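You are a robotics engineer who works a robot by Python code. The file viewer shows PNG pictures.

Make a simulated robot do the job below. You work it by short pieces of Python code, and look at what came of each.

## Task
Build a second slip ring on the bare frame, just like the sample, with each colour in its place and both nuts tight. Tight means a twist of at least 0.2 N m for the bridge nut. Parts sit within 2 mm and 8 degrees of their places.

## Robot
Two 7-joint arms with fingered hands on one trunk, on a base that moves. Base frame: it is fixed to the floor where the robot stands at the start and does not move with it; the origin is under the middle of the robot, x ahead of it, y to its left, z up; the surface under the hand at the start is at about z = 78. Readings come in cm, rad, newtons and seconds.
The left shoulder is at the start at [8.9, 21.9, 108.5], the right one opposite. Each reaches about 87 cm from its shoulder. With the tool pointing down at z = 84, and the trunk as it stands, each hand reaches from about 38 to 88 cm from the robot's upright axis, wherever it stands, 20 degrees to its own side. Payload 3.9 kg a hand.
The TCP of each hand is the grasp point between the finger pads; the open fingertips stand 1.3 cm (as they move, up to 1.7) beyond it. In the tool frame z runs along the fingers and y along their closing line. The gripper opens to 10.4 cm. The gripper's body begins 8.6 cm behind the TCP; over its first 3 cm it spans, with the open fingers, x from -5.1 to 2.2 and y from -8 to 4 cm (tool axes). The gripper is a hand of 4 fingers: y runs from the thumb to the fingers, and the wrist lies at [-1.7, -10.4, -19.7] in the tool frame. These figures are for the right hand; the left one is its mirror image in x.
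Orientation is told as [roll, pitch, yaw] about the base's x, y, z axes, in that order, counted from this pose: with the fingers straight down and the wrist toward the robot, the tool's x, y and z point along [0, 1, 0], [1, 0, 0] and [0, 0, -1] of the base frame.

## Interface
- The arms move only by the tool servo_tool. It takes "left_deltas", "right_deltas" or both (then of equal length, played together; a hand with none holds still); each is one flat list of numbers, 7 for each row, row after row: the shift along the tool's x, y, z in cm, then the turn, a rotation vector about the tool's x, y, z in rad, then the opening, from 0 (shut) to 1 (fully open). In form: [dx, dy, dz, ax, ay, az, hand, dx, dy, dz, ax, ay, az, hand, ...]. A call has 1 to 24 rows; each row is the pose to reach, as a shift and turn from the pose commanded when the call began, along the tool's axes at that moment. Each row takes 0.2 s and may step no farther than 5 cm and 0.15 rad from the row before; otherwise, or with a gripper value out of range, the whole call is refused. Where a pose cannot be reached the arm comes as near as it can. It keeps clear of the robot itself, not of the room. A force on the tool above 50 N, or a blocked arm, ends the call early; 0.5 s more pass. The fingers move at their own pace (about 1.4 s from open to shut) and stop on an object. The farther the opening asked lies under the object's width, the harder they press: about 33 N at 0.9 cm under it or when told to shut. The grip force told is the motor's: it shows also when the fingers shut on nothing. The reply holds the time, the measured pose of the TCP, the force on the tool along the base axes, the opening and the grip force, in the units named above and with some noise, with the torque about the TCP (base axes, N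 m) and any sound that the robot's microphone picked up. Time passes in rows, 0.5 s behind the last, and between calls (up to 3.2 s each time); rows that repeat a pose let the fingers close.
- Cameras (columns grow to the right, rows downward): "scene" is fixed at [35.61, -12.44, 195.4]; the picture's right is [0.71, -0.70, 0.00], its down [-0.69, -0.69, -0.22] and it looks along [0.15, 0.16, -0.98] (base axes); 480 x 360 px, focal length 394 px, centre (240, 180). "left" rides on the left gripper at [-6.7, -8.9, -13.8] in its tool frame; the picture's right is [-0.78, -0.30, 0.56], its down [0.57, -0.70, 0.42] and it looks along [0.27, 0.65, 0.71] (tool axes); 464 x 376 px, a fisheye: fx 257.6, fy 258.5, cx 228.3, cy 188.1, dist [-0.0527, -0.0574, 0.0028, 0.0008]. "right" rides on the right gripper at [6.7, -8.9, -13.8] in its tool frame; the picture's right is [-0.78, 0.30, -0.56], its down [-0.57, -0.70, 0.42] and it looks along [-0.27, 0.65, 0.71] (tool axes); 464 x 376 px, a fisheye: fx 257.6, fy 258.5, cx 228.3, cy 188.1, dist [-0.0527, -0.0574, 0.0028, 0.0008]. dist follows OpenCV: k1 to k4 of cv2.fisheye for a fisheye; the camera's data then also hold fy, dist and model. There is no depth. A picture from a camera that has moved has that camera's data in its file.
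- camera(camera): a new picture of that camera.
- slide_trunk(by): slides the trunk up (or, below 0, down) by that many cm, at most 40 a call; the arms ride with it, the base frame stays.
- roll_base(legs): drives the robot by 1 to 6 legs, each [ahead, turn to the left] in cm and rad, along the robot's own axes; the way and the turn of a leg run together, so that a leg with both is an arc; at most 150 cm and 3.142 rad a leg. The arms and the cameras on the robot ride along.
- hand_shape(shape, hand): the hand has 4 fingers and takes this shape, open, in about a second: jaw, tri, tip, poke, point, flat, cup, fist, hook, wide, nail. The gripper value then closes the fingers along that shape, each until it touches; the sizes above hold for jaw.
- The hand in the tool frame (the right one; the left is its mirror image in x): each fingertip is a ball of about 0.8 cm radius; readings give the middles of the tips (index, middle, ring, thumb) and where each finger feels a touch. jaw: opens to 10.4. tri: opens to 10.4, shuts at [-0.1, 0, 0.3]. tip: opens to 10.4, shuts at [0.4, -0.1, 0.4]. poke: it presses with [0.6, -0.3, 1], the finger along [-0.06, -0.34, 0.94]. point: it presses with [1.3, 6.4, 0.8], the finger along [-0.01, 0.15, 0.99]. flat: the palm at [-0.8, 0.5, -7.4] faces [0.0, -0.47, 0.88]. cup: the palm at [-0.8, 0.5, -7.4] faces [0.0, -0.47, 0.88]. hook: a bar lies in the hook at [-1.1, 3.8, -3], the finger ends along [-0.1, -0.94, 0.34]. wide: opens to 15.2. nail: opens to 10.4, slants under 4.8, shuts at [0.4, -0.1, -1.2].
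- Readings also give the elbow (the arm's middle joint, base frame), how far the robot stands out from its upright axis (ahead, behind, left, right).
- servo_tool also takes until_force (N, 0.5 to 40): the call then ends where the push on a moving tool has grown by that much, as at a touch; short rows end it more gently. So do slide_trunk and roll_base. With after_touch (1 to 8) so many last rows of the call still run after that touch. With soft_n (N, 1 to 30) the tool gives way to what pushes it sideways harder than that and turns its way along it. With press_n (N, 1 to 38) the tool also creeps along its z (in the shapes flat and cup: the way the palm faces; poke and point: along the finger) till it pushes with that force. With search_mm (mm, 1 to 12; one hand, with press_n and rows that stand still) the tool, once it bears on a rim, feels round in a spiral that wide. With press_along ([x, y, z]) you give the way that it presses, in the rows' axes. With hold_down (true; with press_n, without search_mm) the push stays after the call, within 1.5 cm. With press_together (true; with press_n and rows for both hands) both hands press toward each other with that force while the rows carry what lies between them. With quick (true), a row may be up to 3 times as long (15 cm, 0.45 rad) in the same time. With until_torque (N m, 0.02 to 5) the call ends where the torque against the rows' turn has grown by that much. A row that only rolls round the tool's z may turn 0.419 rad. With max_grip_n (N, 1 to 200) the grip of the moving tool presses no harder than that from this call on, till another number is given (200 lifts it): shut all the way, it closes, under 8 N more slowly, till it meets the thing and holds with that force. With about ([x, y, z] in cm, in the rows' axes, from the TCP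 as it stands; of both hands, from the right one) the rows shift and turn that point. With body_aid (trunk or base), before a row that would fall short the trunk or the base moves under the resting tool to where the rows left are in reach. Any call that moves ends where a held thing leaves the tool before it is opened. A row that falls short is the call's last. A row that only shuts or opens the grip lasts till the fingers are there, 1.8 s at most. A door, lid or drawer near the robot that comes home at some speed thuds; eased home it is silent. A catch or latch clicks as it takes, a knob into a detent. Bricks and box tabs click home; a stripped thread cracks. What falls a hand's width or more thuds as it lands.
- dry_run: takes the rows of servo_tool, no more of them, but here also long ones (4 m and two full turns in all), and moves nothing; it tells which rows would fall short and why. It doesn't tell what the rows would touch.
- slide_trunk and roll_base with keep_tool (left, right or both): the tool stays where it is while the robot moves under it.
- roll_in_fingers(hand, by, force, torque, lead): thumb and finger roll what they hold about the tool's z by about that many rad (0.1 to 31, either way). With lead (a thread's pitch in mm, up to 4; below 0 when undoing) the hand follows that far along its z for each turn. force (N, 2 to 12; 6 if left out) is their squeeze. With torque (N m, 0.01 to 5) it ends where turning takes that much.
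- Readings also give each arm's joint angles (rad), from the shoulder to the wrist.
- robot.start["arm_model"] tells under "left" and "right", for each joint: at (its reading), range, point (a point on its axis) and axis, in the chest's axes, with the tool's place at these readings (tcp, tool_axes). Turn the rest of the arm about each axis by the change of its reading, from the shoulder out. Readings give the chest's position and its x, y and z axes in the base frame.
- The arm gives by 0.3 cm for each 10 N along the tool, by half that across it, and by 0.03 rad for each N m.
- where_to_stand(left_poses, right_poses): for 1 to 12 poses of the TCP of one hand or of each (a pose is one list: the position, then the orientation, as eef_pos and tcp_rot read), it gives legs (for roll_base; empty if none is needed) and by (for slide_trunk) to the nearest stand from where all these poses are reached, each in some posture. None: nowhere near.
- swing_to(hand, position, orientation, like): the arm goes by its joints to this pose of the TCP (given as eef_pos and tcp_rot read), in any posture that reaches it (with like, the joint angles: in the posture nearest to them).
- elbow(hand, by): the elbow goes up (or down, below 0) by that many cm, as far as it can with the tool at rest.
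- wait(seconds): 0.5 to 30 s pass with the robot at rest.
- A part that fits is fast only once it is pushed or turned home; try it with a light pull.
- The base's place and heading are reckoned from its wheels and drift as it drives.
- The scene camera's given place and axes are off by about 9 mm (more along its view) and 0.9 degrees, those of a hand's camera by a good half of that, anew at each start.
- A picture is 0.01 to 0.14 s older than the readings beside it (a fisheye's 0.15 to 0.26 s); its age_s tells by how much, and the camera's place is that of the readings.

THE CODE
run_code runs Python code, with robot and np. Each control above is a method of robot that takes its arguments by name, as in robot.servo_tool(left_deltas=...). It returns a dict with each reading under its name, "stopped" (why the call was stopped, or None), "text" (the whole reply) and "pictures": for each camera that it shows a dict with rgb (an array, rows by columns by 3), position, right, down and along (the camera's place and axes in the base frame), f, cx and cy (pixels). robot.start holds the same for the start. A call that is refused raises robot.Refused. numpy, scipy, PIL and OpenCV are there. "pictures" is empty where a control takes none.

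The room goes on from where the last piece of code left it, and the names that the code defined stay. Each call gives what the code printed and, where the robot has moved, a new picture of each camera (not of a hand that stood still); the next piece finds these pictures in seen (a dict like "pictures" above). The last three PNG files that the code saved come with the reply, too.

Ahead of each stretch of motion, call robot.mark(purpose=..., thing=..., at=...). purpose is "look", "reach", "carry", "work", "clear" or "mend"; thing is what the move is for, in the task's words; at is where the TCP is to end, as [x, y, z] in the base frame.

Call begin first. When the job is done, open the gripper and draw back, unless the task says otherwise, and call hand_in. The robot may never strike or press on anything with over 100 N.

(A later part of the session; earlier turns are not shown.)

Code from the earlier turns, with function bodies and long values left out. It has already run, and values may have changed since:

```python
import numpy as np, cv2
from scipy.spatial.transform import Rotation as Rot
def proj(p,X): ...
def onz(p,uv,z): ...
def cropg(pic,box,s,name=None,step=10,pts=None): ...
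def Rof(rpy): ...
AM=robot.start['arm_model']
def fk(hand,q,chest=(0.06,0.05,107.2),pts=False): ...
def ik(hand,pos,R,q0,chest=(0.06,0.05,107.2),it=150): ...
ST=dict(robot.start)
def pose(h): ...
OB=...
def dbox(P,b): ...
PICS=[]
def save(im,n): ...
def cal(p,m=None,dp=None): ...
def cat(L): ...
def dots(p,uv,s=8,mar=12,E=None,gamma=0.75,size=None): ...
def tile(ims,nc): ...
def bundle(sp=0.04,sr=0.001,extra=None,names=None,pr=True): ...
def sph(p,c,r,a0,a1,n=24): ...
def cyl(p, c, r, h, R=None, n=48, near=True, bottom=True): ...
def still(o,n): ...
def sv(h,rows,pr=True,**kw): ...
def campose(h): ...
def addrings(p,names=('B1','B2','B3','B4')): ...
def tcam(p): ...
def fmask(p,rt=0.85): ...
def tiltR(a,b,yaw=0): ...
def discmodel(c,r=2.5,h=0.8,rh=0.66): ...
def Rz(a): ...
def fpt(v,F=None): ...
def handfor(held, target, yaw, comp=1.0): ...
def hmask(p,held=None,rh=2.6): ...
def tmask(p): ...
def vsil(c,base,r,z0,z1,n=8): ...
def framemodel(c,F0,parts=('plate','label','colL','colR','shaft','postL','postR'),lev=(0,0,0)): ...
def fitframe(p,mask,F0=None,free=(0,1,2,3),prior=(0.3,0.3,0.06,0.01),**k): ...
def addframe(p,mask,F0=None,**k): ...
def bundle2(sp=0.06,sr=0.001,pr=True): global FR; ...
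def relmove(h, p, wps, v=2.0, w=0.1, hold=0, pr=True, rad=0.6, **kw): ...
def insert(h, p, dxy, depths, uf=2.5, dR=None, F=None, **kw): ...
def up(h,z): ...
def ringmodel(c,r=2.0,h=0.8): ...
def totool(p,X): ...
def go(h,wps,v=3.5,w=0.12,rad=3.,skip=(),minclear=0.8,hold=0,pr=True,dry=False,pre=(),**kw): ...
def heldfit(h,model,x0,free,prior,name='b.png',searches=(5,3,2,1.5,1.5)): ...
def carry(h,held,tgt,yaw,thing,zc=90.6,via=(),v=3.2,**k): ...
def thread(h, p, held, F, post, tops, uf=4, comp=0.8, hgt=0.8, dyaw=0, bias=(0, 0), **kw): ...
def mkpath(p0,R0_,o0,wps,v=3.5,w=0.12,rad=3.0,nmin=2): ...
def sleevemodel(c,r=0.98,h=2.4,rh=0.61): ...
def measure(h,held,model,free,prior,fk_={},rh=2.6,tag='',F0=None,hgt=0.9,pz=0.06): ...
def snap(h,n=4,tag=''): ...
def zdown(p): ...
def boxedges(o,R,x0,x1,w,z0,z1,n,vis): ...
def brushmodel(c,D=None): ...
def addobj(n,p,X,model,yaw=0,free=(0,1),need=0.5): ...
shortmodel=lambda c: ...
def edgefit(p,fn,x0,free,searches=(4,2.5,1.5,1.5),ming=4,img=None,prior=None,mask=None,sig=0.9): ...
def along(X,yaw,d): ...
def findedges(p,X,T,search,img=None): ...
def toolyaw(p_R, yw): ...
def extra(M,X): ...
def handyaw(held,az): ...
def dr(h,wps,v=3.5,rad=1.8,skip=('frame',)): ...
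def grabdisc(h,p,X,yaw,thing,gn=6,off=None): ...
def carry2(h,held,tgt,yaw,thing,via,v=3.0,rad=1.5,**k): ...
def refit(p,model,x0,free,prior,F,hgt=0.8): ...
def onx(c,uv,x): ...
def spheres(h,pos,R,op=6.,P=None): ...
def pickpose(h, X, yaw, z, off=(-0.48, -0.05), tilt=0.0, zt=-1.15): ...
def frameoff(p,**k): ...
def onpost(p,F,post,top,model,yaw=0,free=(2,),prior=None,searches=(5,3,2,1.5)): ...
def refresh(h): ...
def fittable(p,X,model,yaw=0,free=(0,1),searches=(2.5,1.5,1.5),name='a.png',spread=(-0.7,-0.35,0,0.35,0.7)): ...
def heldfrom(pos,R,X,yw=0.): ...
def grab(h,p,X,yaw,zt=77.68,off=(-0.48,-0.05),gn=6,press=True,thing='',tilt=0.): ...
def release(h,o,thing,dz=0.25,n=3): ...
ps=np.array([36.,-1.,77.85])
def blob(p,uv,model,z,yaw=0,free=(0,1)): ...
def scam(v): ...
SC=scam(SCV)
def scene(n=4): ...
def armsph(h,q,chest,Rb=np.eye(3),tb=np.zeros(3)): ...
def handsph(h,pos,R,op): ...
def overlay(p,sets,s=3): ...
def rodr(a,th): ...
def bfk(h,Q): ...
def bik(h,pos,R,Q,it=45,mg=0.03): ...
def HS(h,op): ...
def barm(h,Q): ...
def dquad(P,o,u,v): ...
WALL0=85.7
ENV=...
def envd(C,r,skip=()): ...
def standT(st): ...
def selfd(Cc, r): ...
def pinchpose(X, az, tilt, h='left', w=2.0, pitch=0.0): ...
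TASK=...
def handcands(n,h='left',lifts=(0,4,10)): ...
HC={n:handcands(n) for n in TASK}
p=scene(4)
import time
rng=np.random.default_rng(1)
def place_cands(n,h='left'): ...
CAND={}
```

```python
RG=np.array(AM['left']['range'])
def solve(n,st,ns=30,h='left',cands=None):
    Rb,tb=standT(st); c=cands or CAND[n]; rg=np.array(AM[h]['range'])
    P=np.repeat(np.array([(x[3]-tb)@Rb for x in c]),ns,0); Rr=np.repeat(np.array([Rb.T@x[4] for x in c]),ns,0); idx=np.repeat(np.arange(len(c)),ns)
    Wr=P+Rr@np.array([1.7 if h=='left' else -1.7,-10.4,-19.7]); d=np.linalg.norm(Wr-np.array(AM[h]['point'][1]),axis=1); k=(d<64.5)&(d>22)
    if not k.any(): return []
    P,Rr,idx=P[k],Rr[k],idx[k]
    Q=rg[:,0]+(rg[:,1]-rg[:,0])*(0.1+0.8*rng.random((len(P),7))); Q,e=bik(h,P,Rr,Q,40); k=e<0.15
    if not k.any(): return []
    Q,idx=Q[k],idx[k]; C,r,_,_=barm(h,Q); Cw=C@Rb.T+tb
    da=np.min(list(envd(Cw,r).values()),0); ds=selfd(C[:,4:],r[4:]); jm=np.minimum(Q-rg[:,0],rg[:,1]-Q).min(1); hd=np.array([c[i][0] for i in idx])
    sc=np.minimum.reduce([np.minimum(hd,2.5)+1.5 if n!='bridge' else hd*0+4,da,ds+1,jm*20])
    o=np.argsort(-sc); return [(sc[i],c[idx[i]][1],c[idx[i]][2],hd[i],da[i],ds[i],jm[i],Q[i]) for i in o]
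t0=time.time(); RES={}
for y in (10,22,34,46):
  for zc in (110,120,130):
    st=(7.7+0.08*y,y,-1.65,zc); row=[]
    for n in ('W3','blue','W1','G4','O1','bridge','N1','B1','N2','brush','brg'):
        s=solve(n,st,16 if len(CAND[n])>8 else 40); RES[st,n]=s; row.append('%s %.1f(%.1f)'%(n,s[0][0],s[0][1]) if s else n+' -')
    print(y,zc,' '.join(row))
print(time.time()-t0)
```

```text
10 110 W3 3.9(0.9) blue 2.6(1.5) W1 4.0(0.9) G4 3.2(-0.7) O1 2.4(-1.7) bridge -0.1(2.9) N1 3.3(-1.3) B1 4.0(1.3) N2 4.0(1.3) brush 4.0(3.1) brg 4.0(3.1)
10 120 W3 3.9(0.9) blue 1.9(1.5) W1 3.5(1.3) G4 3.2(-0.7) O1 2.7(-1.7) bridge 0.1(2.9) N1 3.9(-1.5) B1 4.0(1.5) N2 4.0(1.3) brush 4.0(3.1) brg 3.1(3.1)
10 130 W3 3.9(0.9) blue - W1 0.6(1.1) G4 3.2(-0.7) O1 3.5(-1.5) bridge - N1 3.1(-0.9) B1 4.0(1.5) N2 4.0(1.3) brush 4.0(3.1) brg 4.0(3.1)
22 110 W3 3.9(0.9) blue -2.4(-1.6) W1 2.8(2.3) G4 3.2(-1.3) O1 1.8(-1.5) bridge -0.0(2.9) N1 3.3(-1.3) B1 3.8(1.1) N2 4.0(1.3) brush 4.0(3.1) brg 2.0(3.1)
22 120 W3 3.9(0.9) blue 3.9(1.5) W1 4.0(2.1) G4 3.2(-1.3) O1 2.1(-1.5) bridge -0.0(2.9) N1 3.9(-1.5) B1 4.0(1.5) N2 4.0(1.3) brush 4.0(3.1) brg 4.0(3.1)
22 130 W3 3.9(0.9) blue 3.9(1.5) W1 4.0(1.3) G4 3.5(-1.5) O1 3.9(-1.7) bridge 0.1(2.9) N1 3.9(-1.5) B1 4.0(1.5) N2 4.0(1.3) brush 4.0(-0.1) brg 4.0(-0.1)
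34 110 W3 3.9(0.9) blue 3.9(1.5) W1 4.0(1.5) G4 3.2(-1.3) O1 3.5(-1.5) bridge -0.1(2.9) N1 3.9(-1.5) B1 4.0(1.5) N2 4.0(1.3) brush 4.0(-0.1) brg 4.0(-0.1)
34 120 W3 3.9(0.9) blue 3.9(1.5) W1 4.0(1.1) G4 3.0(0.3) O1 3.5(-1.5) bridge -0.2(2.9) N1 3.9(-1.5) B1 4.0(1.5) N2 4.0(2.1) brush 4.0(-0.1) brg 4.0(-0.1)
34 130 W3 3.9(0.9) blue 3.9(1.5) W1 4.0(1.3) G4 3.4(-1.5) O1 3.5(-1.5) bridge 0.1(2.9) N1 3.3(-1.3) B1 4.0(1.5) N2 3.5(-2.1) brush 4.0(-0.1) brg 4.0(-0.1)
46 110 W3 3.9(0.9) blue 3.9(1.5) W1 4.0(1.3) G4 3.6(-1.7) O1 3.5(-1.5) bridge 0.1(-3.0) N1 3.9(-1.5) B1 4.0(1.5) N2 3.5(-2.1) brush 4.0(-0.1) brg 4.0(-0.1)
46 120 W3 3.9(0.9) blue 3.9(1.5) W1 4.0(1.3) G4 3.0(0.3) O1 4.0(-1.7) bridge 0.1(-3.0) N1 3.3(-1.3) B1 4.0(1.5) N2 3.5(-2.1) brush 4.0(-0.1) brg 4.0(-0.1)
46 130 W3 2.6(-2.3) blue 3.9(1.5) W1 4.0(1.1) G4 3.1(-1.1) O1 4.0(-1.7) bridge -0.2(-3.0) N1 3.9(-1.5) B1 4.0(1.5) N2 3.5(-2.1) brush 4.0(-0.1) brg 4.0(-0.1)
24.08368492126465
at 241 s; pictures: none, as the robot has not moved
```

```python
st=(10.3,33,-1.65,120)
def hcl(X,az,tl,w,pitch=0,lifts=(0,4,10),h='left'):
    Ch,rh=HS(h,w+0.9); p,R=pinchpose(X,az,tl,h,w,pitch); C=np.r_[Ch,[[1.7,-10.4,-19.7]]]@R.T+p; r=np.r_[rh,3.7]
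    ds=[envd(C+[0,0,z],r) for z in lifts]; d={k:min(x[k] for x in ds) for k in ds[0]}; k=min(d,key=d.get)
    return (d[k],az,tl,p,R,k)
for az in list(np.arange(-1.5,-0.3,0.15))+list(np.arange(0.3,1.2,0.15))+list(np.arange(1.8,2.8,0.15))+list(np.arange(-2.9,-1.9,0.15)):
    c=[hcl([75.2,25.07,78.95],az,tl,3.4) for tl in np.arange(-0.4,0.41,0.1)]
    c=sorted(c,key=lambda x:-(min(x[0],2.5)-1.0*abs(x[2])))[:2]
    s=solve('x',st,60,cands=c) if c[0][0]>0 else []
    phi=(az+0.157+np.pi/2)%np.pi-np.pi/2
    print('az %.2f phi %.2f'%(az,phi),[(round(x[0],1),round(x[2],1),x[5]) for x in c], ('arm %.1f tilt %.1f'%(s[0][4],s[0][2]),s[0][7].round(2)) if s else '')
```

```text
az -1.50 phi -1.34 [(np.float64(3.5), np.float64(-0.3), 'card'), (np.float64(2.8), np.float64(-0.4), 'wall')] ('arm 1.3 tilt -0.4', array([-1.07,  1.61, -0.74,  1.28,  0.9 ,  1.09,  1.03]))
az -1.35 phi -1.19 [(np.float64(3.9), np.float64(-0.4), 'card'), (np.float64(2.4), np.float64(-0.3), 'card')] ('arm 1.0 tilt -0.3', array([-0.17,  1.76, -1.78,  1.15, -1.93, -1.15, -1.95]))
az -1.20 phi -1.04 [(np.float64(2.8), np.float64(-0.4), 'card'), (np.float64(1.4), np.float64(-0.3), 'card')] ('arm 2.6 tilt -0.3', array([-0.64,  1.79, -1.25,  1.23, -1.9 , -1.03, -1.91]))
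az -1.05 phi -0.89 [(np.float64(1.8), np.float64(-0.4), 'card'), (np.float64(0.5), np.float64(-0.3), 'card')] ('arm 2.9 tilt -0.4', array([-0.76,  1.76, -1.12,  1.21, -1.88, -1.04, -1.76]))
az -0.90 phi -0.74 [(np.float64(0.9), np.float64(-0.4), 'card'), (np.float64(-0.2), np.float64(-0.3), 'card')] ('arm 4.7 tilt -0.4', array([ 2.69,  2.1 ,  1.63,  1.11, -1.72, -1.04, -1.73]))
az -0.75 phi -0.59 [(np.float64(0.2), np.float64(-0.4), 'card'), (np.float64(-0.8), np.float64(-0.3), 'card')] ('arm 6.1 tilt -0.4', array([ 2.01,  2.11,  2.42,  1.23, -1.79, -0.9 , -1.72]))
az -0.60 phi -0.44 [(np.float64(-0.3), np.float64(-0.4), 'card'), (np.float64(-1.1), np.float64(-0.3), 'card')] 
az -0.45 phi -0.29 [(np.float64(-1.0), np.float64(-0.1), 'card'), (np.float64(-0.7), np.float64(-0.4), 'card')] 
az 0.30 phi 0.46 [(np.float64(-2.0), np.float64(-0.0), 'card'), (np.float64(-1.7), np.float64(0.3), 'sign')] 
az 0.45 phi 0.61 [(np.float64(-1.4), np.float64(-0.0), 'sign'), (np.float64(-1.3), np.float64(0.2), 'sign')] 
az 0.60 phi 0.76 [(np.float64(-0.6), np.float64(0.1), 'sign'), (np.float64(-1.1), np.float64(-0.1), 'card')] 
az 0.75 phi 0.91 [(np.float64(-0.2), np.float64(-0.0), 'sign'), (np.float64(-1.0), np.float64(0.1), 'sign')] 
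az 0.90 phi 1.06 [(np.float64(-0.0), np.float64(-0.1), 'sign'), (np.float64(-0.1), np.float64(0.4), 'sign')] 
az 1.05 phi 1.21 [(np.float64(1.2), np.float64(0.4), 'sign'), (np.float64(0.0), np.float64(-0.2), 'sign')] ('arm 1.9 tilt 0.4', array([ 0.2 ,  0.24,  1.64,  1.64,  2.09,  1.83, -2.3 ]))
az 1.80 phi -1.18 [(np.float64(0.3), np.float64(-0.0), 'wall'), (np.float64(0.2), np.float64(-0.1), 'sign')] ('arm 2.3 tilt -0.0', array([ 0.87,  1.88, -2.44,  1.31, -0.69,  1.01, -0.6 ]))
az 1.95 phi -1.03 [(np.float64(0.8), np.float64(-0.1), 'wall'), (np.float64(-0.4), np.float64(-0.0), 'wall')] ('arm 2.9 tilt -0.1', array([ 0.8 ,  0.5 ,  2.21,  1.65,  1.58,  1.48, -1.51]))
az 2.10 phi -0.88 [(np.float64(0.3), np.float64(-0.1), 'wall'), (np.float64(0.4), np.float64(-0.2), 'sign')] ('arm 2.0 tilt -0.2', array([-0.34,  1.87, -1.15,  1.31, -0.72,  1.07, -0.18]))
az 2.25 phi -0.73 [(np.float64(1.0), np.float64(-0.2), 'wall'), (np.float64(0.2), np.float64(-0.3), 'sign')] ('arm 3.7 tilt -0.2', array([ 0.84,  0.61,  2.27,  1.56,  1.48,  1.5 , -1.17]))
az 2.40 phi -0.58 [(np.float64(0.7), np.float64(-0.2), 'wall'), (np.float64(0.7), np.float64(-0.3), 'sign')] ('arm 3.3 tilt -0.3', array([ 0.93,  0.71,  2.36,  1.51,  1.32,  1.4 , -0.94]))
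az 2.55 phi -0.43 [(np.float64(1.2), np.float64(-0.3), 'sign'), (np.float64(0.7), np.float64(-0.2), 'wall')] ('arm 1.8 tilt -0.3', array([ 0.99,  0.88,  2.48,  1.42,  1.15,  1.38, -0.76]))
az 2.70 phi -0.28 [(np.float64(1.1), np.float64(-0.3), 'wall'), (np.float64(0.8), np.float64(-0.4), 'sign')] ('arm 0.9 tilt -0.4', array([ 0.82,  0.73,  2.33,  1.37,  1.38,  1.59, -0.61]))
az -2.90 phi 0.40 [(np.float64(1.0), np.float64(0.4), 'wall'), (np.float64(0.4), np.float64(0.3), 'wall')] ('arm 0.5 tilt 0.4', array([-1.1 ,  1.01,  0.56,  1.17,  2.42, -1.38, -2.63]))
az -2.75 phi 0.55 [(np.float64(2.5), np.float64(0.4), 'wall'), (np.float64(1.7), np.float64(0.3), 'wall')] ('arm 1.1 tilt 0.4', array([ 2.21,  2.27,  2.28,  1.06,  0.66,  1.34, -0.3 ]))
az -2.60 phi 0.70 [(np.float64(2.3), np.float64(0.3), 'sample'), (np.float64(2.4), np.float64(0.4), 'sample')] ('arm 1.8 tilt 0.3', array([ 2.07,  2.25,  2.45,  1.15,  0.65,  1.23, -0.15]))
az -2.45 phi 0.85 [(np.float64(1.8), np.float64(0.1), 'sample'), (np.float64(1.9), np.float64(0.2), 'sample')] ('arm 2.0 tilt 0.2', array([-0.78,  1.78, -1.16,  1.41,  0.98,  1.21, -0.12]))
az -2.30 phi 1.00 [(np.float64(1.6), np.float64(-0.0), 'sample'), (np.float64(1.6), np.float64(0.1), 'sample')] ('arm 2.0 tilt 0.1', array([-0.21,  1.81, -1.8 ,  1.44,  1.06,  1.22,  0.02]))
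az -2.15 phi 1.15 [(np.float64(1.7), np.float64(-0.0), 'sample'), (np.float64(1.7), np.float64(0.1), 'sample')] ('arm 1.9 tilt -0.0', array([-0.95,  1.77, -0.95,  1.41,  0.97,  1.12,  0.25]))
az -2.00 phi 1.30 [(np.float64(2.1), np.float64(-0.0), 'sample'), (np.float64(2.1), np.float64(-0.1), 'sample')] ('arm 1.1 tilt -0.0', array([-1.09,  1.79, -0.81,  1.48,  1.09,  1.07,  0.28]))
at 241 s; pictures: none, as the robot has not moved
```

```python
print(len(PICS))
# pick pictures that show the most of the region right of the robot
T=np.array([[x,y,80.] for x in range(-30,31,10) for y in range(-60,-34,8)])
sc=[]
for i,p in enumerate(PICS):
    c=cal(p); d=(T-c['position'])@c['along']; uv=proj(c,T); ok=(d>0)&(uv[:,0]>0)&(uv[:,0]<463)&(uv[:,1]>0)&(uv[:,1]<375); sc.append(ok.sum())
o=np.argsort(sc)[::-1][:4]; print([(int(i),sc[i],PICS[i]['cam'],PICS[i]['pos'].round(0),PICS[i]['tag']) for i in o])
s=robot.start['pictures']
save(tile([PICS[i]['rgb'] for i in o]+[s['left']['rgb'],s['right']['rgb']],3),'a.png')
save(cv2.resize(s['scene']['rgb'],None,fx=2.5,fy=2.5,interpolation=cv2.INTER_CUBIC),'b.png')
```

```text
85
[(58, np.int64(12), 'left', array([34., 30., 82.]), 'G3 hover'), (49, np.int64(10), 'right', array([28.,  3., 78.]), 'held'), (48, np.int64(9), 'right', array([28.,  4., 81.]), 'yellow hover'), (75, np.int64(8), 'left', array([36., 18., 77.]), 'held')]
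at 241 s; pictures: a.png, b.png
```

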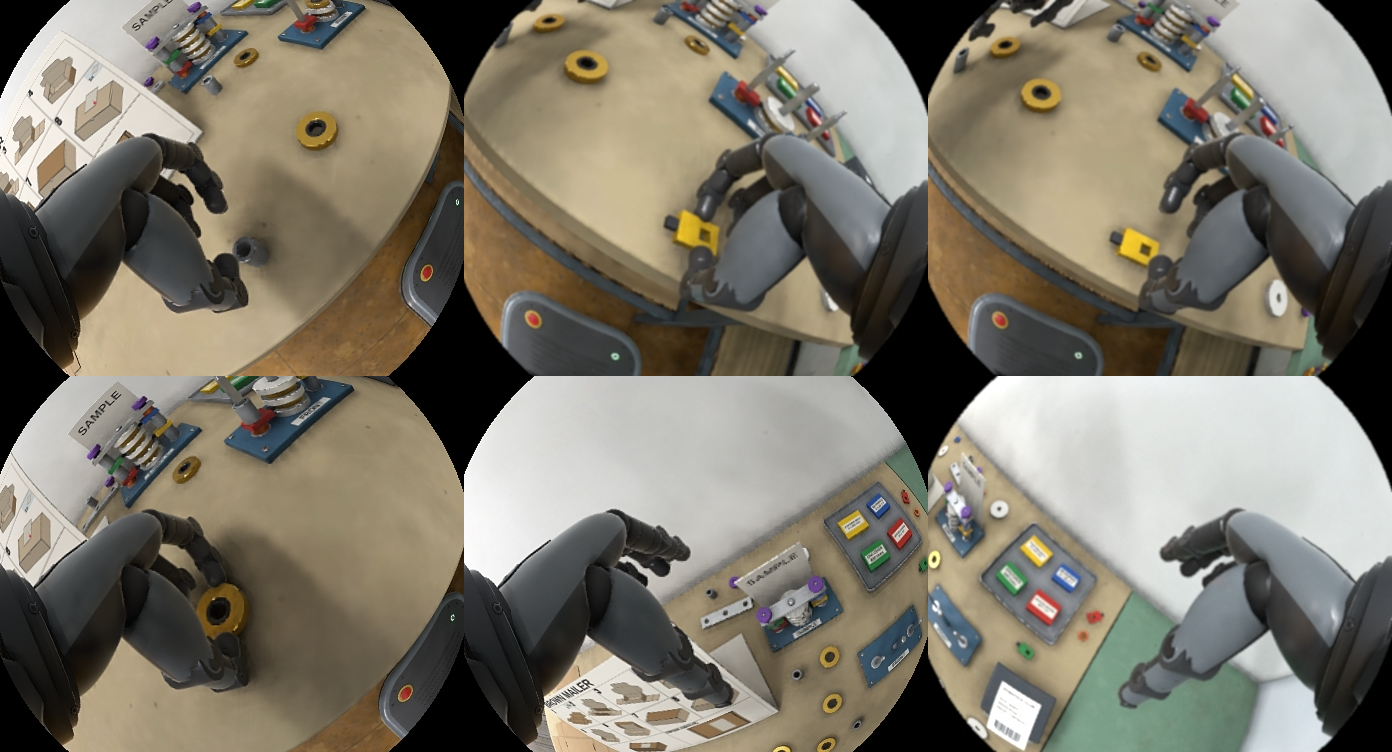

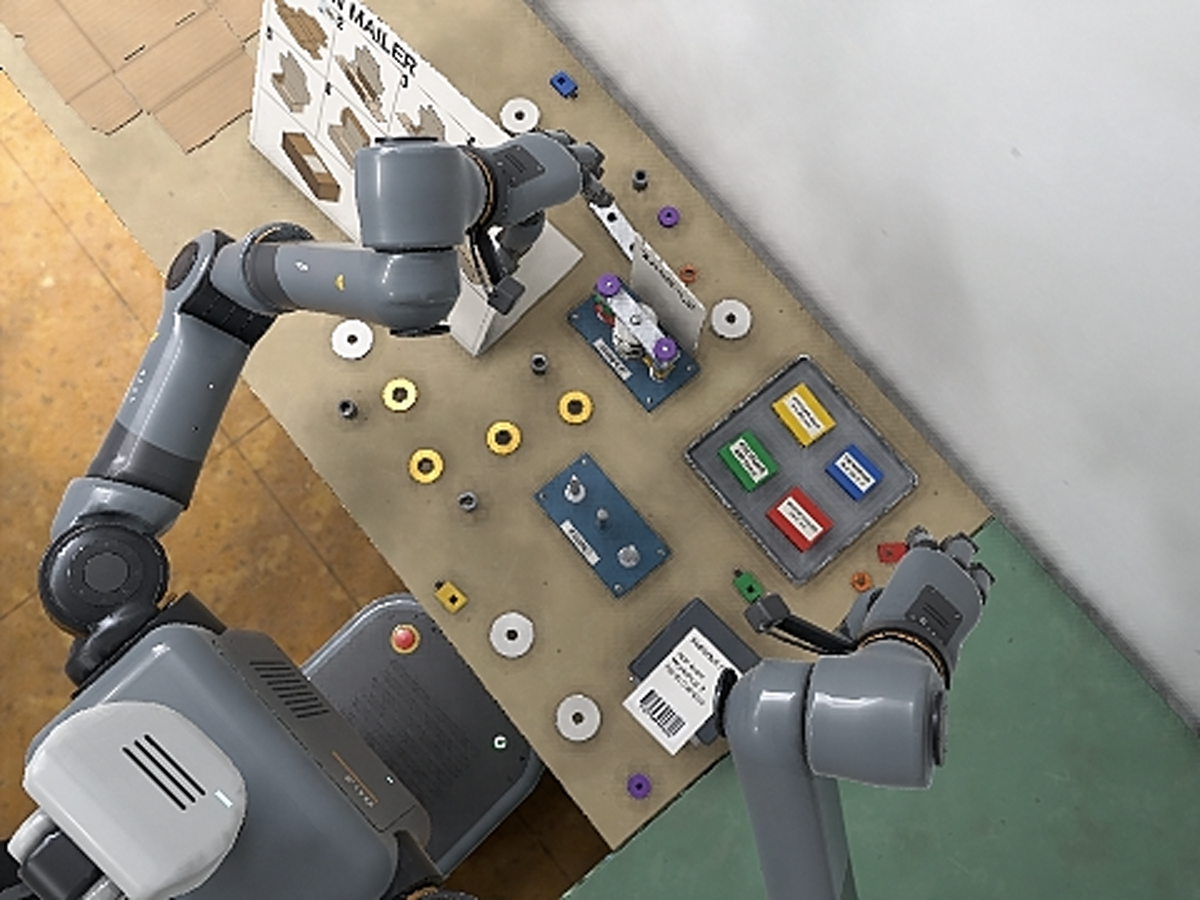

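```python
robot.mark(purpose='clear',thing='green brush',at=[38.,-16.,101.])
p0,R0_=pose('right')
wps=[(p0+[0,0,7.0],R0_,0.33),(np.array([38.,-16.,101.]),Rof([0,0,-0.1]),0.33)]
print(dr('right',wps,v=3.2,rad=1.5))
r=go('right',wps,v=3.2,rad=1.5,skip=('frame',),pre=(0.6,1.8))
print(ST['right_joint angles'],ST['right_elbow'],ST['stands out'])
ps=scene(4)
print(onz(SC,np.array([[560,897],[990,518],[730,758]])/2.5-0.3,77.97).round(1))
save(cropg(ps,(205,165,295,255),9,step=0),'a.png')
```

```text
(12, {}, "right hand would fall short: row 10, 11, 12 (row 10: the arm would meet the robot's body; short by 1.3 cm and 0.017 rad; another posture of the arm reaches the last pose; with body_aid the robot looks for a place from which the ro")
n 13 ikerr 1.90 {} q [-0.05 -0.38 -0.52  2.49 -0.73 -1.93  0.01]
Traceback (most recent call last):
  File "code114", line 5, in <module>
    r=go('right',wps,v=3.2,rad=1.5,skip=('frame',),pre=(0.6,1.8))
  File "code38", line 10, in go
    assert t.startswith('every row is in reach'),t
           ~~~~~~~~~~~~^^^^^^^^^^^^^^^^^^^^^^^^^
AssertionError: right hand would fall short: row 11, 12, 13 (row 11: the arm would meet the robot's body; short by 1.2 cm and 0.017 rad; another posture of the arm reaches the last pose; with body_aid the robot looks for a place from which the rows are in reach)
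right fingertips at the last pose, as now bent (base frame): [[40.5, -15.4, 102.2], [37.5, -17.1, 105.8], [37.0, -19.0, 106.6], [35.4, -15.7, 102.4]]
at 241 s; pictures: scene
```

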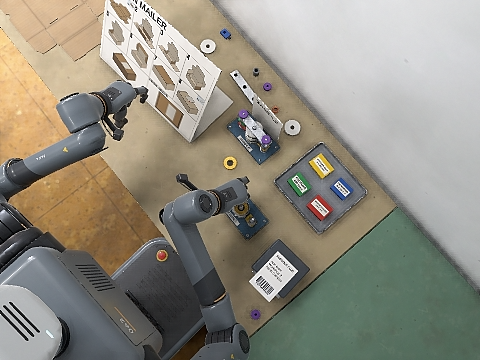

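```python
robot.mark(purpose='clear',thing='green brush',at=[46.,-14.,97.])
p0,R0_=pose('right')
wps=[(p0+[0,0,7.0],R0_,0.33),(np.array([46.,-14.,97.]),Rof([0,0,-0.275]),0.33)]
print(dr('right',wps,v=3.2,rad=1.5))
r=go('right',wps,v=3.2,rad=1.5,skip=('frame',),pre=(0.6,1.8))
print(ST['right_joint angles'],ST['right_elbow'],ST['stands out'])
ps=scene(4)
print(onz(SC,np.array([[560,897],[990,518],[730,758]])/2.5-0.3,77.97).round(1))
save(cropg(ps,(205,165,295,255),9,step=0),'a.png')
```

```text
(10, {}, 'every row is in reach')
n 11 ikerr 0.00 {} q [ 0.25  0.46 -0.61  2.38 -0.02 -1.95  1.01]
stop: None | pos [45.96, -13.95, 97.14] rot [-0.001, 0.0, -0.275] F [0.5, -0.6, 0.1] T [0.02, 0.01, -0.01] open 3.45 grip 0.1
   > right joints allow a turn about the tool's z of: [0.0, -4.712]
[0.26, 0.464, -0.611, 2.388, -0.012, -1.953, 1.014] [17.75, -33.19, 95.34] [52.7, 23.5, 50.1, 40.7]
[[ 14.2 -29.   78. ]
 [ 81.  -34.4  78. ]
 [ 38.5 -31.9  78. ]]
at 244 s; pictures: scene, right, a.png
```

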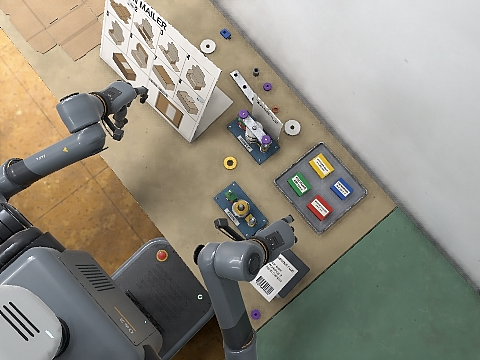

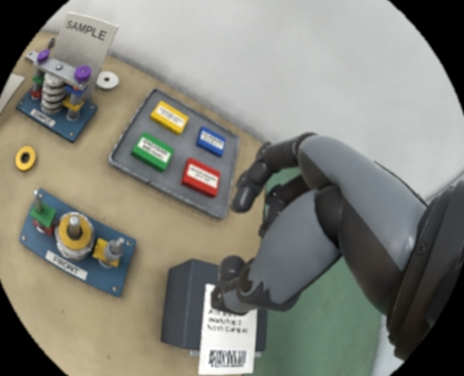

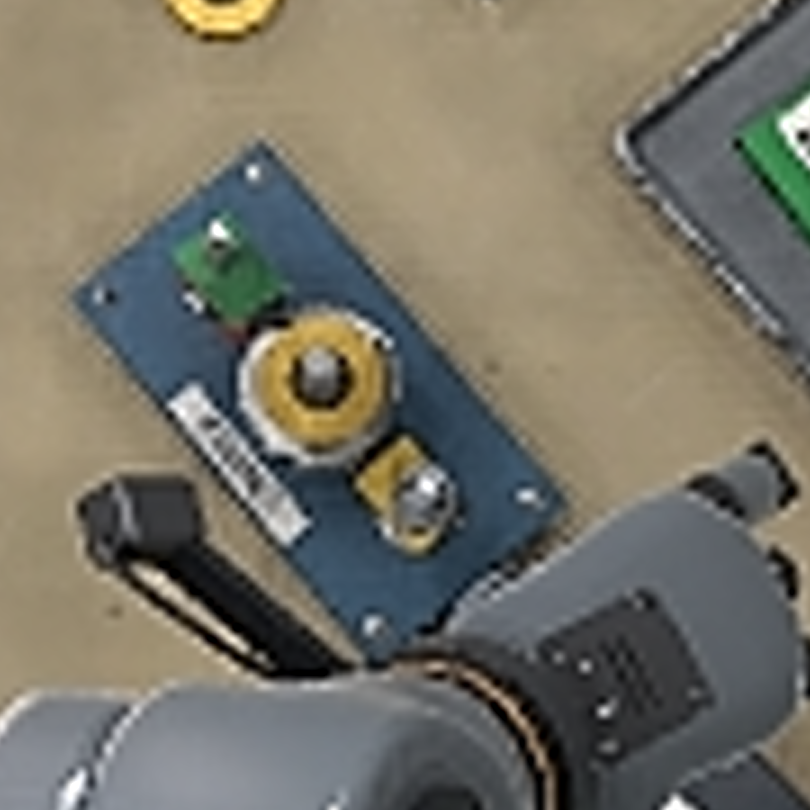

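```python
s0=dict(SC); s0['rgb']=robot.start['pictures']['scene']['rgb']
im=cropg(s0,(170,290,270,360),8,step=10); im=(255*(im/255.)**0.55).astype(np.uint8)
def line(c,a,b,n=30): return proj(c,np.linspace(a,b,n))
for z,col in((78,(0,255,255)),(50,(255,0,255)),(25,(255,0,0)),(0,(0,255,0))):
    for u in line(s0,[-5,-27.5,z],[30,-30.3,z]): cv2.circle(im,(int((u[0]-170)*8),int((u[1]-290)*8)),2,col,-1)
save(im,'a.png')
c=cal(PICS[49]); im=cropg(c,(130,260,400,376),4,step=0); im=(255*(im/255.)**0.6).astype(np.uint8)
for z,col in((78,(0,255,255)),(50,(255,0,255)),(25,(255,0,0)),(0,(0,255,0))):
    for u in line(c,[-5,-27.5,z],[30,-30.3,z]): cv2.circle(im,(int((u[0]-130)*4),int((u[1]-260)*4)),2,col,-1)
save(im,'b.png')
```

```text
at 244 s; pictures: a.png, b.png
```

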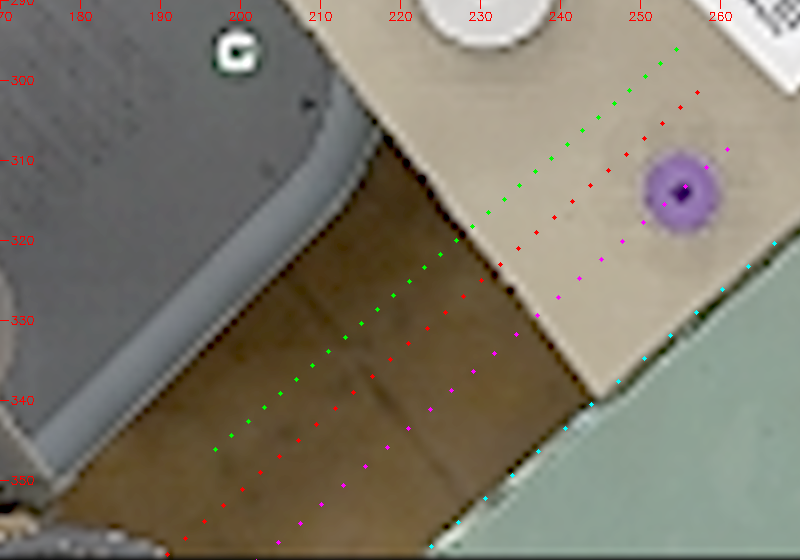

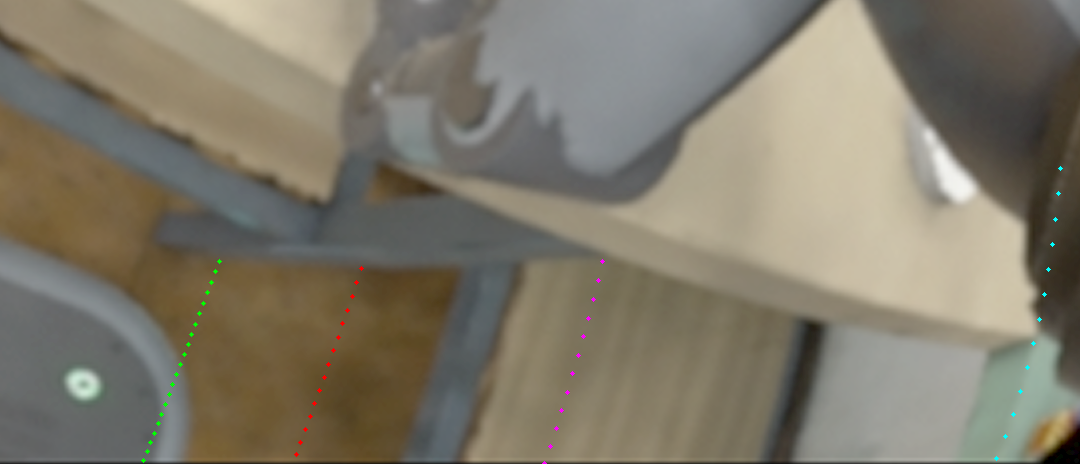

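```python
st=(9.2,33,-1.65,120)
np.set_printoptions(linewidth=200,suppress=True)
def elb(q,st,h='left'):
    Rb,tb=standT(st); return Rb@fk(h,q,(0,0,0),True)[2][3]+tb
for n in ('W3','B1','blue','W1','G4','O1','N1','N2','brush','brg'):
    s=solve(n,st,60 if len(CAND[n])>8 else 200); print(n); fam={}
    for x in s:
        q=x[7]; key=(q[5]>0, np.cos(x[1]-1.3)>0, q[2]>0, q[4]>0)
        if key not in fam and x[0]>1.8: fam[key]=x; print('   sc %.1f az %.2f tl %.1f hand %.1f arm %.1f self %.1f jm %.2f'%x[:7],q.round(2),elb(q,st).round(0))
```

```text
lf 15.6 jm 0.58 [ 0.82  0.39  1.87  0.95 -1.67 -1.42  1.34] [ 40.   2. 103.]
   sc 3.9 az 0.86 tl 0.3 hand 2.4 arm 6.4 self 25.0 jm 0.59 [ 0.44  1.63 -1.32  1.37  1.63 -1.42  2.39] [ 59.  16. 120.]
   sc 3.9 az 0.86 tl 0.3 hand 2.4 arm 5.7 self 19.1 jm 0.31 [ 1.17  0.57  2.26  1.32  1.    1.08 -2.06] [ 42.  -3. 112.]
   sc 3.3 az 0.86 tl 0.3 hand 2.4 arm 3.3 self 24.3 jm 0.25 [-0.13  1.29 -0.11  0.95 -2.17  1.76 -1.2 ] [ 59.  21. 112.]
   sc 2.9 az 0.86 tl 0.3 hand 2.4 arm 2.9 self 23.9 jm 0.19 [-0.15  1.21  0.05  0.97 -2.33  1.82 -1.24] [ 58.  22. 110.]
   sc 2.3 az -2.34 tl 0.3 hand 1.8 arm 2.3 self 14.5 jm 0.12 [ 0.32  0.47  1.63  1.32  0.42 -1.88 -2.07] [45. 14. 97.]
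   sc 1.9 az 0.66 tl 0.3 hand 1.6 arm 1.9 self 21.2 jm 0.10 [-0.24  0.96  0.13  1.36  0.55 -1.91  1.99] [ 55.  25. 104.]
B1
   sc 4.0 az 1.46 tl -0.0 hand 2.8 arm 5.9 self 25.2 jm 0.67 [-0.27  1.74 -0.6   1.79 -1.43  1.33  0.14] [ 60.  22. 123.]
   sc 4.0 az 1.46 tl -0.0 hand 2.8 arm 6.3 self 24.6 jm 0.31 [ 0.87  1.86 -1.81  2.2   1.68 -1.19 -2.66] [ 59.  18. 127.]
   sc 4.0 az -1.34 tl 0.1 hand 2.5 arm 5.3 self 11.4 jm 0.20 [ 1.1  -0.09  2.35  2.31 -0.09 -1.59 -1.82] [ 24.  -1. 105.]
   sc 3.7 az 1.46 tl -0.0 hand 2.8 arm 5.7 self 13.7 jm 0.19 [ 1.41 -0.1   2.38  2.18  1.47  1.15 -1.64] [ 21.  -4. 113.]
   sc 3.6 az 1.66 tl -0.0 hand 2.1 arm 3.7 self 13.4 jm 0.24 [ 1.29 -0.07  2.33  1.75 -1.72 -1.34  2.  ] [ 23.  -3. 110.]
   sc 3.4 az 2.06 tl -0.1 hand 1.9 arm 3.5 self 22.3 jm 0.21 [-0.64  1.1   0.16  2.03  1.47 -1.79 -2.24] [ 57.  33. 110.]
   sc 3.4 az 0.86 tl -0.3 hand 1.9 arm 4.9 self 19.0 jm 0.23 [-0.72  1.16  0.08  2.14 -2.5   1.78 -0.06] [ 57.  34. 112.]
   sc 3.3 az -0.94 tl 0.1 hand 2.5 arm 4.8 self 19.6 jm 0.17 [-0.49  2.04 -1.09  2.33 -0.42 -0.96  2.84] [ 58.  21. 130.]
   sc 2.8 az -0.54 tl 0.1 hand 1.3 arm 7.9 self 18.0 jm 0.18 [-0.6   1.97 -0.45  2.33 -2.68  1.11 -0.63] [ 58.  20. 129.]
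   sc 2.7 az -1.74 tl 0.2 hand 2.9 arm 2.7 self 6.5 jm 0.16 [ 0.84 -0.24  2.14  2.3   0.11 -1.78 -1.93] [22.  5. 99.]
   sc 2.4 az -1.54 tl 0.1 hand 2.7 arm 2.4 self 22.7 jm 0.12 [ 0.9   2.18 -2.22  2.39  2.53  0.59 -0.92] [ 57.  27. 132.]
   sc 2.1 az -0.54 tl 0.1 hand 1.3 arm 9.1 self 18.5 jm 0.10 [-0.76  2.   -0.7   2.41  0.02 -1.11  2.88] [ 58.  21. 129.]
blue
   sc 3.9 az 1.52 tl -0.5 hand 2.4 arm 5.7 self 25.0 jm 0.73 [-0.42  1.83 -1.49  1.33 -1.15  0.33 -0.2 ] [ 60.  24. 125.]
   sc 2.8 az -1.62 tl 0.4 hand 1.3 arm 3.1 self 23.4 jm 0.32 [-0.79  1.41 -1.43  0.7  -1.56 -1.27 -2.68] [ 58.  34. 117.]
W1
   sc 4.0 az 1.26 tl -0.0 hand 3.9 arm 4.9 self 24.0 jm 0.45 [ 2.14  1.97  2.12  1.37 -0.62  0.35 -1.26] [ 59.  24. 127.]
   sc 4.0 az 1.26 tl -0.0 hand 3.9 arm 4.7 self 24.6 jm 0.33 [ 0.17  1.92 -2.23  1.51 -0.55  0.31 -1.31] [ 59.  23. 127.]
   sc 2.5 az -1.54 tl -0.1 hand 3.3 arm 2.5 self 23.0 jm 0.29 [-0.86  1.38 -1.2   0.64 -2.07 -1.38 -2.2 ] [ 58.  35. 117.]
   sc 1.9 az 0.86 tl 0.2 hand 3.3 arm 1.9 self 16.6 jm 0.16 [ 0.53  0.6   2.41  1.43 -1.25 -0.91  0.44] [ 47.  10. 100.]
G4
   sc 3.5 az -1.54 tl 0.3 hand 2.0 arm 4.1 self 24.7 jm 0.22 [-0.93  1.82 -0.99  1.26 -1.56 -0.92 -2.69] [ 59.  26. 126.]
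   sc 3.2 az -1.34 tl 0.3 hand 1.7 arm 6.0 self 23.9 jm 0.18 [ 2.02  2.03  2.38  1.23 -1.5  -0.81 -2.67] [ 59.  25. 127.]
   sc 3.0 az 0.26 tl -0.0 hand 1.5 arm 3.2 self 24.0 jm 0.55 [ 0.02  2.02 -1.6   1.55 -1.86  0.33 -0.8 ] [ 58.  22. 130.]
   sc 3.0 az 0.26 tl -0.0 hand 1.5 arm 3.2 self 23.8 jm 0.18 [ 2.26  1.83  2.38  1.43 -1.88  0.27 -0.73] [ 58.  20. 130.]
   sc 2.8 az 0.06 tl -0.1 hand 1.3 arm 3.3 self 24.0 jm 0.36 [-0.79  2.03 -1.12  1.62 -0.64 -0.3  -1.99] [ 58.  21. 130.]
   sc 2.8 az 0.06 tl -0.1 hand 1.3 arm 3.3 self 23.8 jm 0.43 [ 2.23  1.85  2.13  1.5  -0.71 -0.3  -1.98] [ 58.  21. 129.]
O1
   sc 3.5 az -1.54 tl -0.0 hand 2.0 arm 3.8 self 20.3 jm 0.22 [ 0.83  0.79  2.34  1.36 -0.54 -1.6  -1.91] [ 49.   5. 108.]
   sc 2.8 az -1.74 tl -0.0 hand 2.9 arm 2.8 self 15.6 jm 0.19 [ 0.45  0.52  1.95  1.39  0.04 -1.81 -1.66] [46. 11. 99.]
   sc 2.7 az -1.54 tl -0.0 hand 2.0 arm 2.7 self 24.6 jm 0.50 [-0.65  1.91 -0.9   1.3  -2.03 -0.67 -2.14] [ 59.  23. 127.]
   sc 1.9 az -1.94 tl -0.0 hand 3.3 arm 1.9 self 18.3 jm 0.11 [0.61 0.7  2.46 1.36 2.66 1.85 0.8 ] [ 49.   9. 103.]
N1
   sc 3.9 az -1.54 tl 0.3 hand 2.4 arm 4.1 self 24.1 jm 0.31 [ 2.56  2.    1.93  1.17 -1.64 -0.81 -2.69] [ 59.  24. 126.]
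   sc 3.1 az -0.94 tl 0.1 hand 1.6 arm 5.2 self 24.4 jm 0.61 [-0.3   1.96 -1.49  1.45 -1.37 -0.55 -2.34] [ 59.  23. 128.]
   sc 2.9 az -0.94 tl 0.1 hand 1.6 arm 2.9 self 12.1 jm 0.59 [ 0.41  0.34  1.98  1.64  0.04 -1.4  -1.12] [42. 12. 96.]
N2
   sc 4.0 az 1.26 tl -0.0 hand 3.2 arm 12.0 self 16.6 jm 0.20 [ 1.24  0.44 -1.58  0.64  1.92 -1.75 -2.8 ] [ 32.  -5. 113.]
   sc 4.0 az 1.26 tl -0.0 hand 3.2 arm 10.4 self 14.9 jm 0.25 [ 1.4   0.03  2.31  0.61  1.04  1.7  -0.39] [ 25.  -5. 114.]
   sc 4.0 az 2.06 tl -0.0 hand 2.7 arm 6.4 self 17.1 jm 0.28 [ 1.16  0.54 -1.9   0.31 -0.57  1.6   0.56] [ 36.  -4. 111.]
   sc 4.0 az 2.26 tl -0.1 hand 2.5 arm 5.8 self 16.0 jm 0.21 [ 0.96  0.36  0.14  0.26 -2.55  1.8   0.77] [ 35.  -3. 108.]
   sc 3.5 az -2.14 tl 0.3 hand 2.0 arm 6.2 self 20.0 jm 0.70 [ 0.38  0.97 -0.93  1.81  0.17 -0.88  0.78] [ 52.  11. 104.]
   sc 3.5 az -2.14 tl 0.3 hand 2.0 arm 6.0 self 22.3 jm 0.28 [ 1.08  1.17 -1.52  1.69 -2.59  0.7  -2.19] [ 51.   2. 118.]
   sc 3.3 az -1.94 tl 0.3 hand 1.8 arm 7.4 self 5.7 jm 0.59 [ 0.08  0.19 -0.28  1.71 -0.21 -1.1   0.18] [35. 19. 92.]
   sc 3.1 az 2.66 tl -0.3 hand 1.6 arm 7.7 self 14.9 jm 0.20 [ 1.    0.24  0.1   0.41  0.7  -1.81 -1.7 ] [ 31.  -3. 108.]
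   sc 2.9 az -0.34 tl 0.3 hand 1.4 arm 15.1 self 5.7 jm 0.19 [ 0.65 -0.21  0.17  0.89 -0.91 -1.8   1.52] [22.  6. 99.]
   sc 2.7 az 2.26 tl -0.1 hand 2.5 arm 8.3 self 14.3 jm 0.13 [ 1.09  0.07  0.86  0.39 -0.16 -1.87 -2.28] [ 28.  -4. 109.]
   sc 2.6 az -2.34 tl 0.3 hand 2.0 arm 4.0 self 6.8 jm 0.13 [ 0.07  0.19  0.16  1.66 -2.73  1.04  2.37] [36. 19. 92.]
   sc 2.3 az -0.34 tl 0.3 hand 1.4 arm 12.7 self 5.8 jm 0.12 [ 0.58 -0.12  0.22  1.23  2.2   1.89 -1.95] [25.  6. 97.]
brush
   sc 4.0 az -0.08 tl 0.0 hand 3.0 arm 14.3 self 24.3 jm 0.43 [ 0.88  1.6  -1.36  2.05 -2.1   1.58 -0.58] [ 57.  12. 123.]
   sc 4.0 az 3.06 tl 0.0 hand 3.0 arm 9.7 self 24.8 jm 0.75 [ 0.46  1.82 -1.28  1.73 -0.45  0.84  1.07] [ 59.  18. 125.]
   sc 4.0 az 3.06 tl 0.0 hand 3.0 arm 13.7 self 24.8 jm 0.40 [ 0.24  1.83 -0.78  1.93  2.46 -0.84 -1.62] [ 59.  19. 126.]
   sc 4.0 az 3.06 tl 0.0 hand 3.0 arm 4.7 self 24.3 jm 0.57 [-0.38  1.27  0.13  1.95  1.86 -1.23 -1.31] [ 59.  26. 112.]
   sc 4.0 az 3.06 tl 0.0 hand 3.0 arm 4.5 self 16.8 jm 0.21 [-0.16  0.64  0.45  1.59 -1.84  1.79  1.5 ] [49. 25. 98.]
   sc 3.5 az -0.08 tl 0.0 hand 3.0 arm 8.2 self 18.9 jm 0.18 [ 0.12  1.43 -0.73  2.32  0.77 -1.83  2.71] [ 59.  18. 114.]
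   sc 2.2 az 3.06 tl 0.0 hand 3.0 arm 13.3 self 15.0 jm 0.11 [ 1.47  0.01  2.28  1.99  1.88  1.9  -0.07] [ 24.  -5. 115.]
   sc 1.9 az 3.06 tl 0.0 hand 3.0 arm 11.1 self 20.5 jm 0.10 [-1.05  2.39 -0.08  1.79  0.4   0.79  0.51] [ 52.  11. 133.]
brg
   sc 4.0 az -0.08 tl 0.0 hand 3.0 arm 15.4 self 19.9 jm 0.29 [ 1.41  1.73 -1.98  2.22 -2.08  1.48 -0.48] [ 57.  14. 128.]
   sc 4.0 az 3.06 tl 0.0 hand 3.0 arm 8.8 self 23.3 jm 0.50 [-0.31  2.07 -0.68  1.91 -0.14  0.77  0.81] [ 57.  19. 131.]
   sc 4.0 az 3.06 tl 0.0 hand 3.0 arm 12.9 self 24.0 jm 0.37 [ 1.58  2.04 -2.2   2.08  2.4  -0.83 -1.68] [ 58.  23. 129.]
   sc 4.0 az 3.06 tl 0.0 hand 3.0 arm 4.8 self 17.4 jm 0.25 [-0.39  0.69  0.46  2.12  1.49 -1.76 -1.27] [ 51.  31. 100.]
   sc 4.0 az 3.06 tl 0.0 hand 3.0 arm 9.3 self 22.3 jm 0.39 [-0.56  2.17 -0.5   1.93  0.05  0.75  0.66] [ 56.  17. 133.]
   sc 4.0 az 3.06 tl 0.0 hand 3.0 arm 6.4 self 24.8 jm 0.44 [-0.71  1.47  0.14  1.75 -0.94  1.08  1.34] [ 60.  28. 119.]
   sc 3.2 az 3.06 tl 0.0 hand 3.0 arm 14.3 self 16.3 jm 0.16 [ 1.66  0.18  2.41  2.14  1.65  1.73 -0.26] [ 26.  -7. 122.]
   sc 2.7 az -0.08 tl 0.0 hand 3.0 arm 15.4 self 19.3 jm 0.14 [-0.97  2.43  0.34  2.11 -1.77  1.16 -0.4 ] [ 50.   9. 134.]
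at 244 s; pictures: none, as the robot has not moved
```

```python
def curstand():
    A=np.array(ST['chest axes']); c=ST['chest position']; return (c[0],c[1],float(np.arctan2(A[0][1],A[0][0])),c[2])
def sim(h,path,q,st,skip=()):
    Rb,tb=standT(st); rg=np.array(AM[h]['range']); Qs=[]; er=[]; dh={}
    q=np.array(q,float); q00=q.copy()
    for p,R,o in path:
        q,e,ea=ik(h,(p-tb)@Rb,Rb.T@R,q,(0,0,0)); Qs.append(q); er.append(e+20*ea)
        C,r=HS(h,o*10.4)
        for k,d in envd(C@R.T+p,r,skip).items(): dh[k]=min(dh.get(k,99),d)
    Qs=np.array(Qs); C,r,_,_=barm(h,Qs); da={k:d.min() for k,d in envd(C@Rb.T+tb,r).items()}
    ds=selfd(C[:,4:],r[4:]).min(); J=np.minimum(Qs-rg[:,0],rg[:,1]-Qs); stp=np.abs(np.diff(np.r_[q00[None],Qs],axis=0)).max()
    return dict(q=q,Q=Qs,err=max(er),hand=dh,arm=da,self=ds,jm=J.min(),jj=int(J.min(0).argmin())+1,step=stp,n=len(path),elb=elb(q,st,h))
def rep(s,tag=''):
    f=lambda d,l:{k:round(float(v),1) for k,v in d.items() if v<l}
    print('%-12s n%2d err %.2f jm %.2f(j%d) step %.2f'%(tag,s['n'],s['err'],s['jm'],s['jj'],s['step']),'hand',f(s['hand'],3),'arm',f(s['arm'],5),'self %.0f'%s['self'],s['q'].round(2),s['elb'].round(0))
def check(h,path,skip=(),q=None,chest=None,verbose=True):
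    s=sim(h,path,ST[h+'_joint angles'] if q is None else q,curstand(),skip)
    if verbose: rep(s,'plan')
    m=dict(s['hand']); m.update({'arm_'+k:v-0.5 for k,v in s['arm'].items()}); return m,s['err'],s['q']
def PP(X,az,tl=0.,w=2.,dz=0.,o=None):
    p,R=pinchpose(X,az,tl,'left',w); return (p+[0,0,dz],R,(w+0.8)/10.4 if o is None else o)
def chain(q,st,legs,pr=True):
    Rb,tb=standT(st); p,R=fk('left',q,(0,0,0)); p=Rb@p+tb; R=Rb@R; o=0.5; out=[]
    for tag,wps,skip in legs:
        path=mkpath(p,R,o,wps,3.5,0.12,2.); s=sim('left',path,q,st,skip); q=s['q']; p,R,o=path[-1]; out.append(s)
        if pr: rep(s,tag)
    return out
q0=np.array(ST['left_joint angles']); st=(9.2,33,-1.65,120)
W3=[76.3,5,78.95]
out=chain(q0,st,[('a',[PP([55,-8,100],-0.4),PP([74,-3,95],0.8),PP(W3,1.06,0.2,5,6),PP(W3,1.06,0.2,5)],())])
print(out[0]['Q'].round(2))
```

```text
a            n28 err 0.00 jm 0.02(j6) step 0.27 hand {'sign': 1.9, 'tray': 2.3, 'wall': 2.1} arm {'card': 2.9, 'sign': 4.3} self 17 [-0.22  1.23 -0.13  1.3   1.09 -1.83  2.49] [ 58.  23. 110.]
[[-0.29  0.75  0.1   2.48  0.39 -1.55  0.75]
 [-0.29  0.74  0.12  2.48  0.34 -1.61  0.83]
 [-0.29  0.73  0.13  2.48  0.3  -1.67  0.9 ]
 [-0.28  0.72  0.14  2.47  0.26 -1.73  0.97]
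 [-0.27  0.71  0.15  2.46  0.23 -1.79  1.04]
 [-0.25  0.7   0.16  2.45  0.2  -1.86  1.11]
 [-0.23  0.7   0.18  2.43  0.18 -1.92  1.17]
 [-0.21  0.7   0.19  2.4   0.15 -1.99  1.23]
 [-0.29  0.92  0.22  2.41  0.35 -1.99  1.5 ]
 [-0.36  1.08  0.26  2.4   0.51 -1.98  1.71]
 [-0.4   1.16  0.29  2.37  0.61 -1.98  1.85]
 [-0.43  1.21  0.31  2.32  0.67 -1.99  1.95]
 [-0.46  1.25  0.32  2.27  0.73 -1.99  2.05]
 [-0.48  1.29  0.33  2.22  0.79 -1.99  2.15]
 [-0.49  1.33  0.33  2.15  0.84 -1.99  2.23]
 [-0.49  1.36  0.33  2.09  0.9  -1.99  2.31]
 [-0.48  1.38  0.31  2.01  0.95 -1.99  2.38]
 [-0.47  1.41  0.29  1.94  1.01 -1.99  2.45]
 [-0.43  1.42  0.26  1.85  1.05 -1.99  2.51]
 [-0.39  1.44  0.22  1.76  1.1  -1.99  2.56]
 [-0.35  1.44  0.17  1.67  1.13 -1.99  2.59]
 [-0.36  1.41  0.15  1.62  1.14 -1.97  2.58]
 [-0.37  1.38  0.12  1.56  1.16 -1.96  2.56]
 [-0.36  1.34  0.08  1.49  1.16 -1.93  2.54]
 [-0.32  1.31  0.01  1.42  1.16 -1.9   2.51]
 [-0.27  1.27 -0.06  1.36  1.12 -1.86  2.5 ]
 [-0.23  1.24 -0.11  1.32  1.1  -1.84  2.49]
 [-0.22  1.23 -0.13  1.3   1.09 -1.83  2.49]]
at 244 s; pictures: none, as the robot has not moved
```

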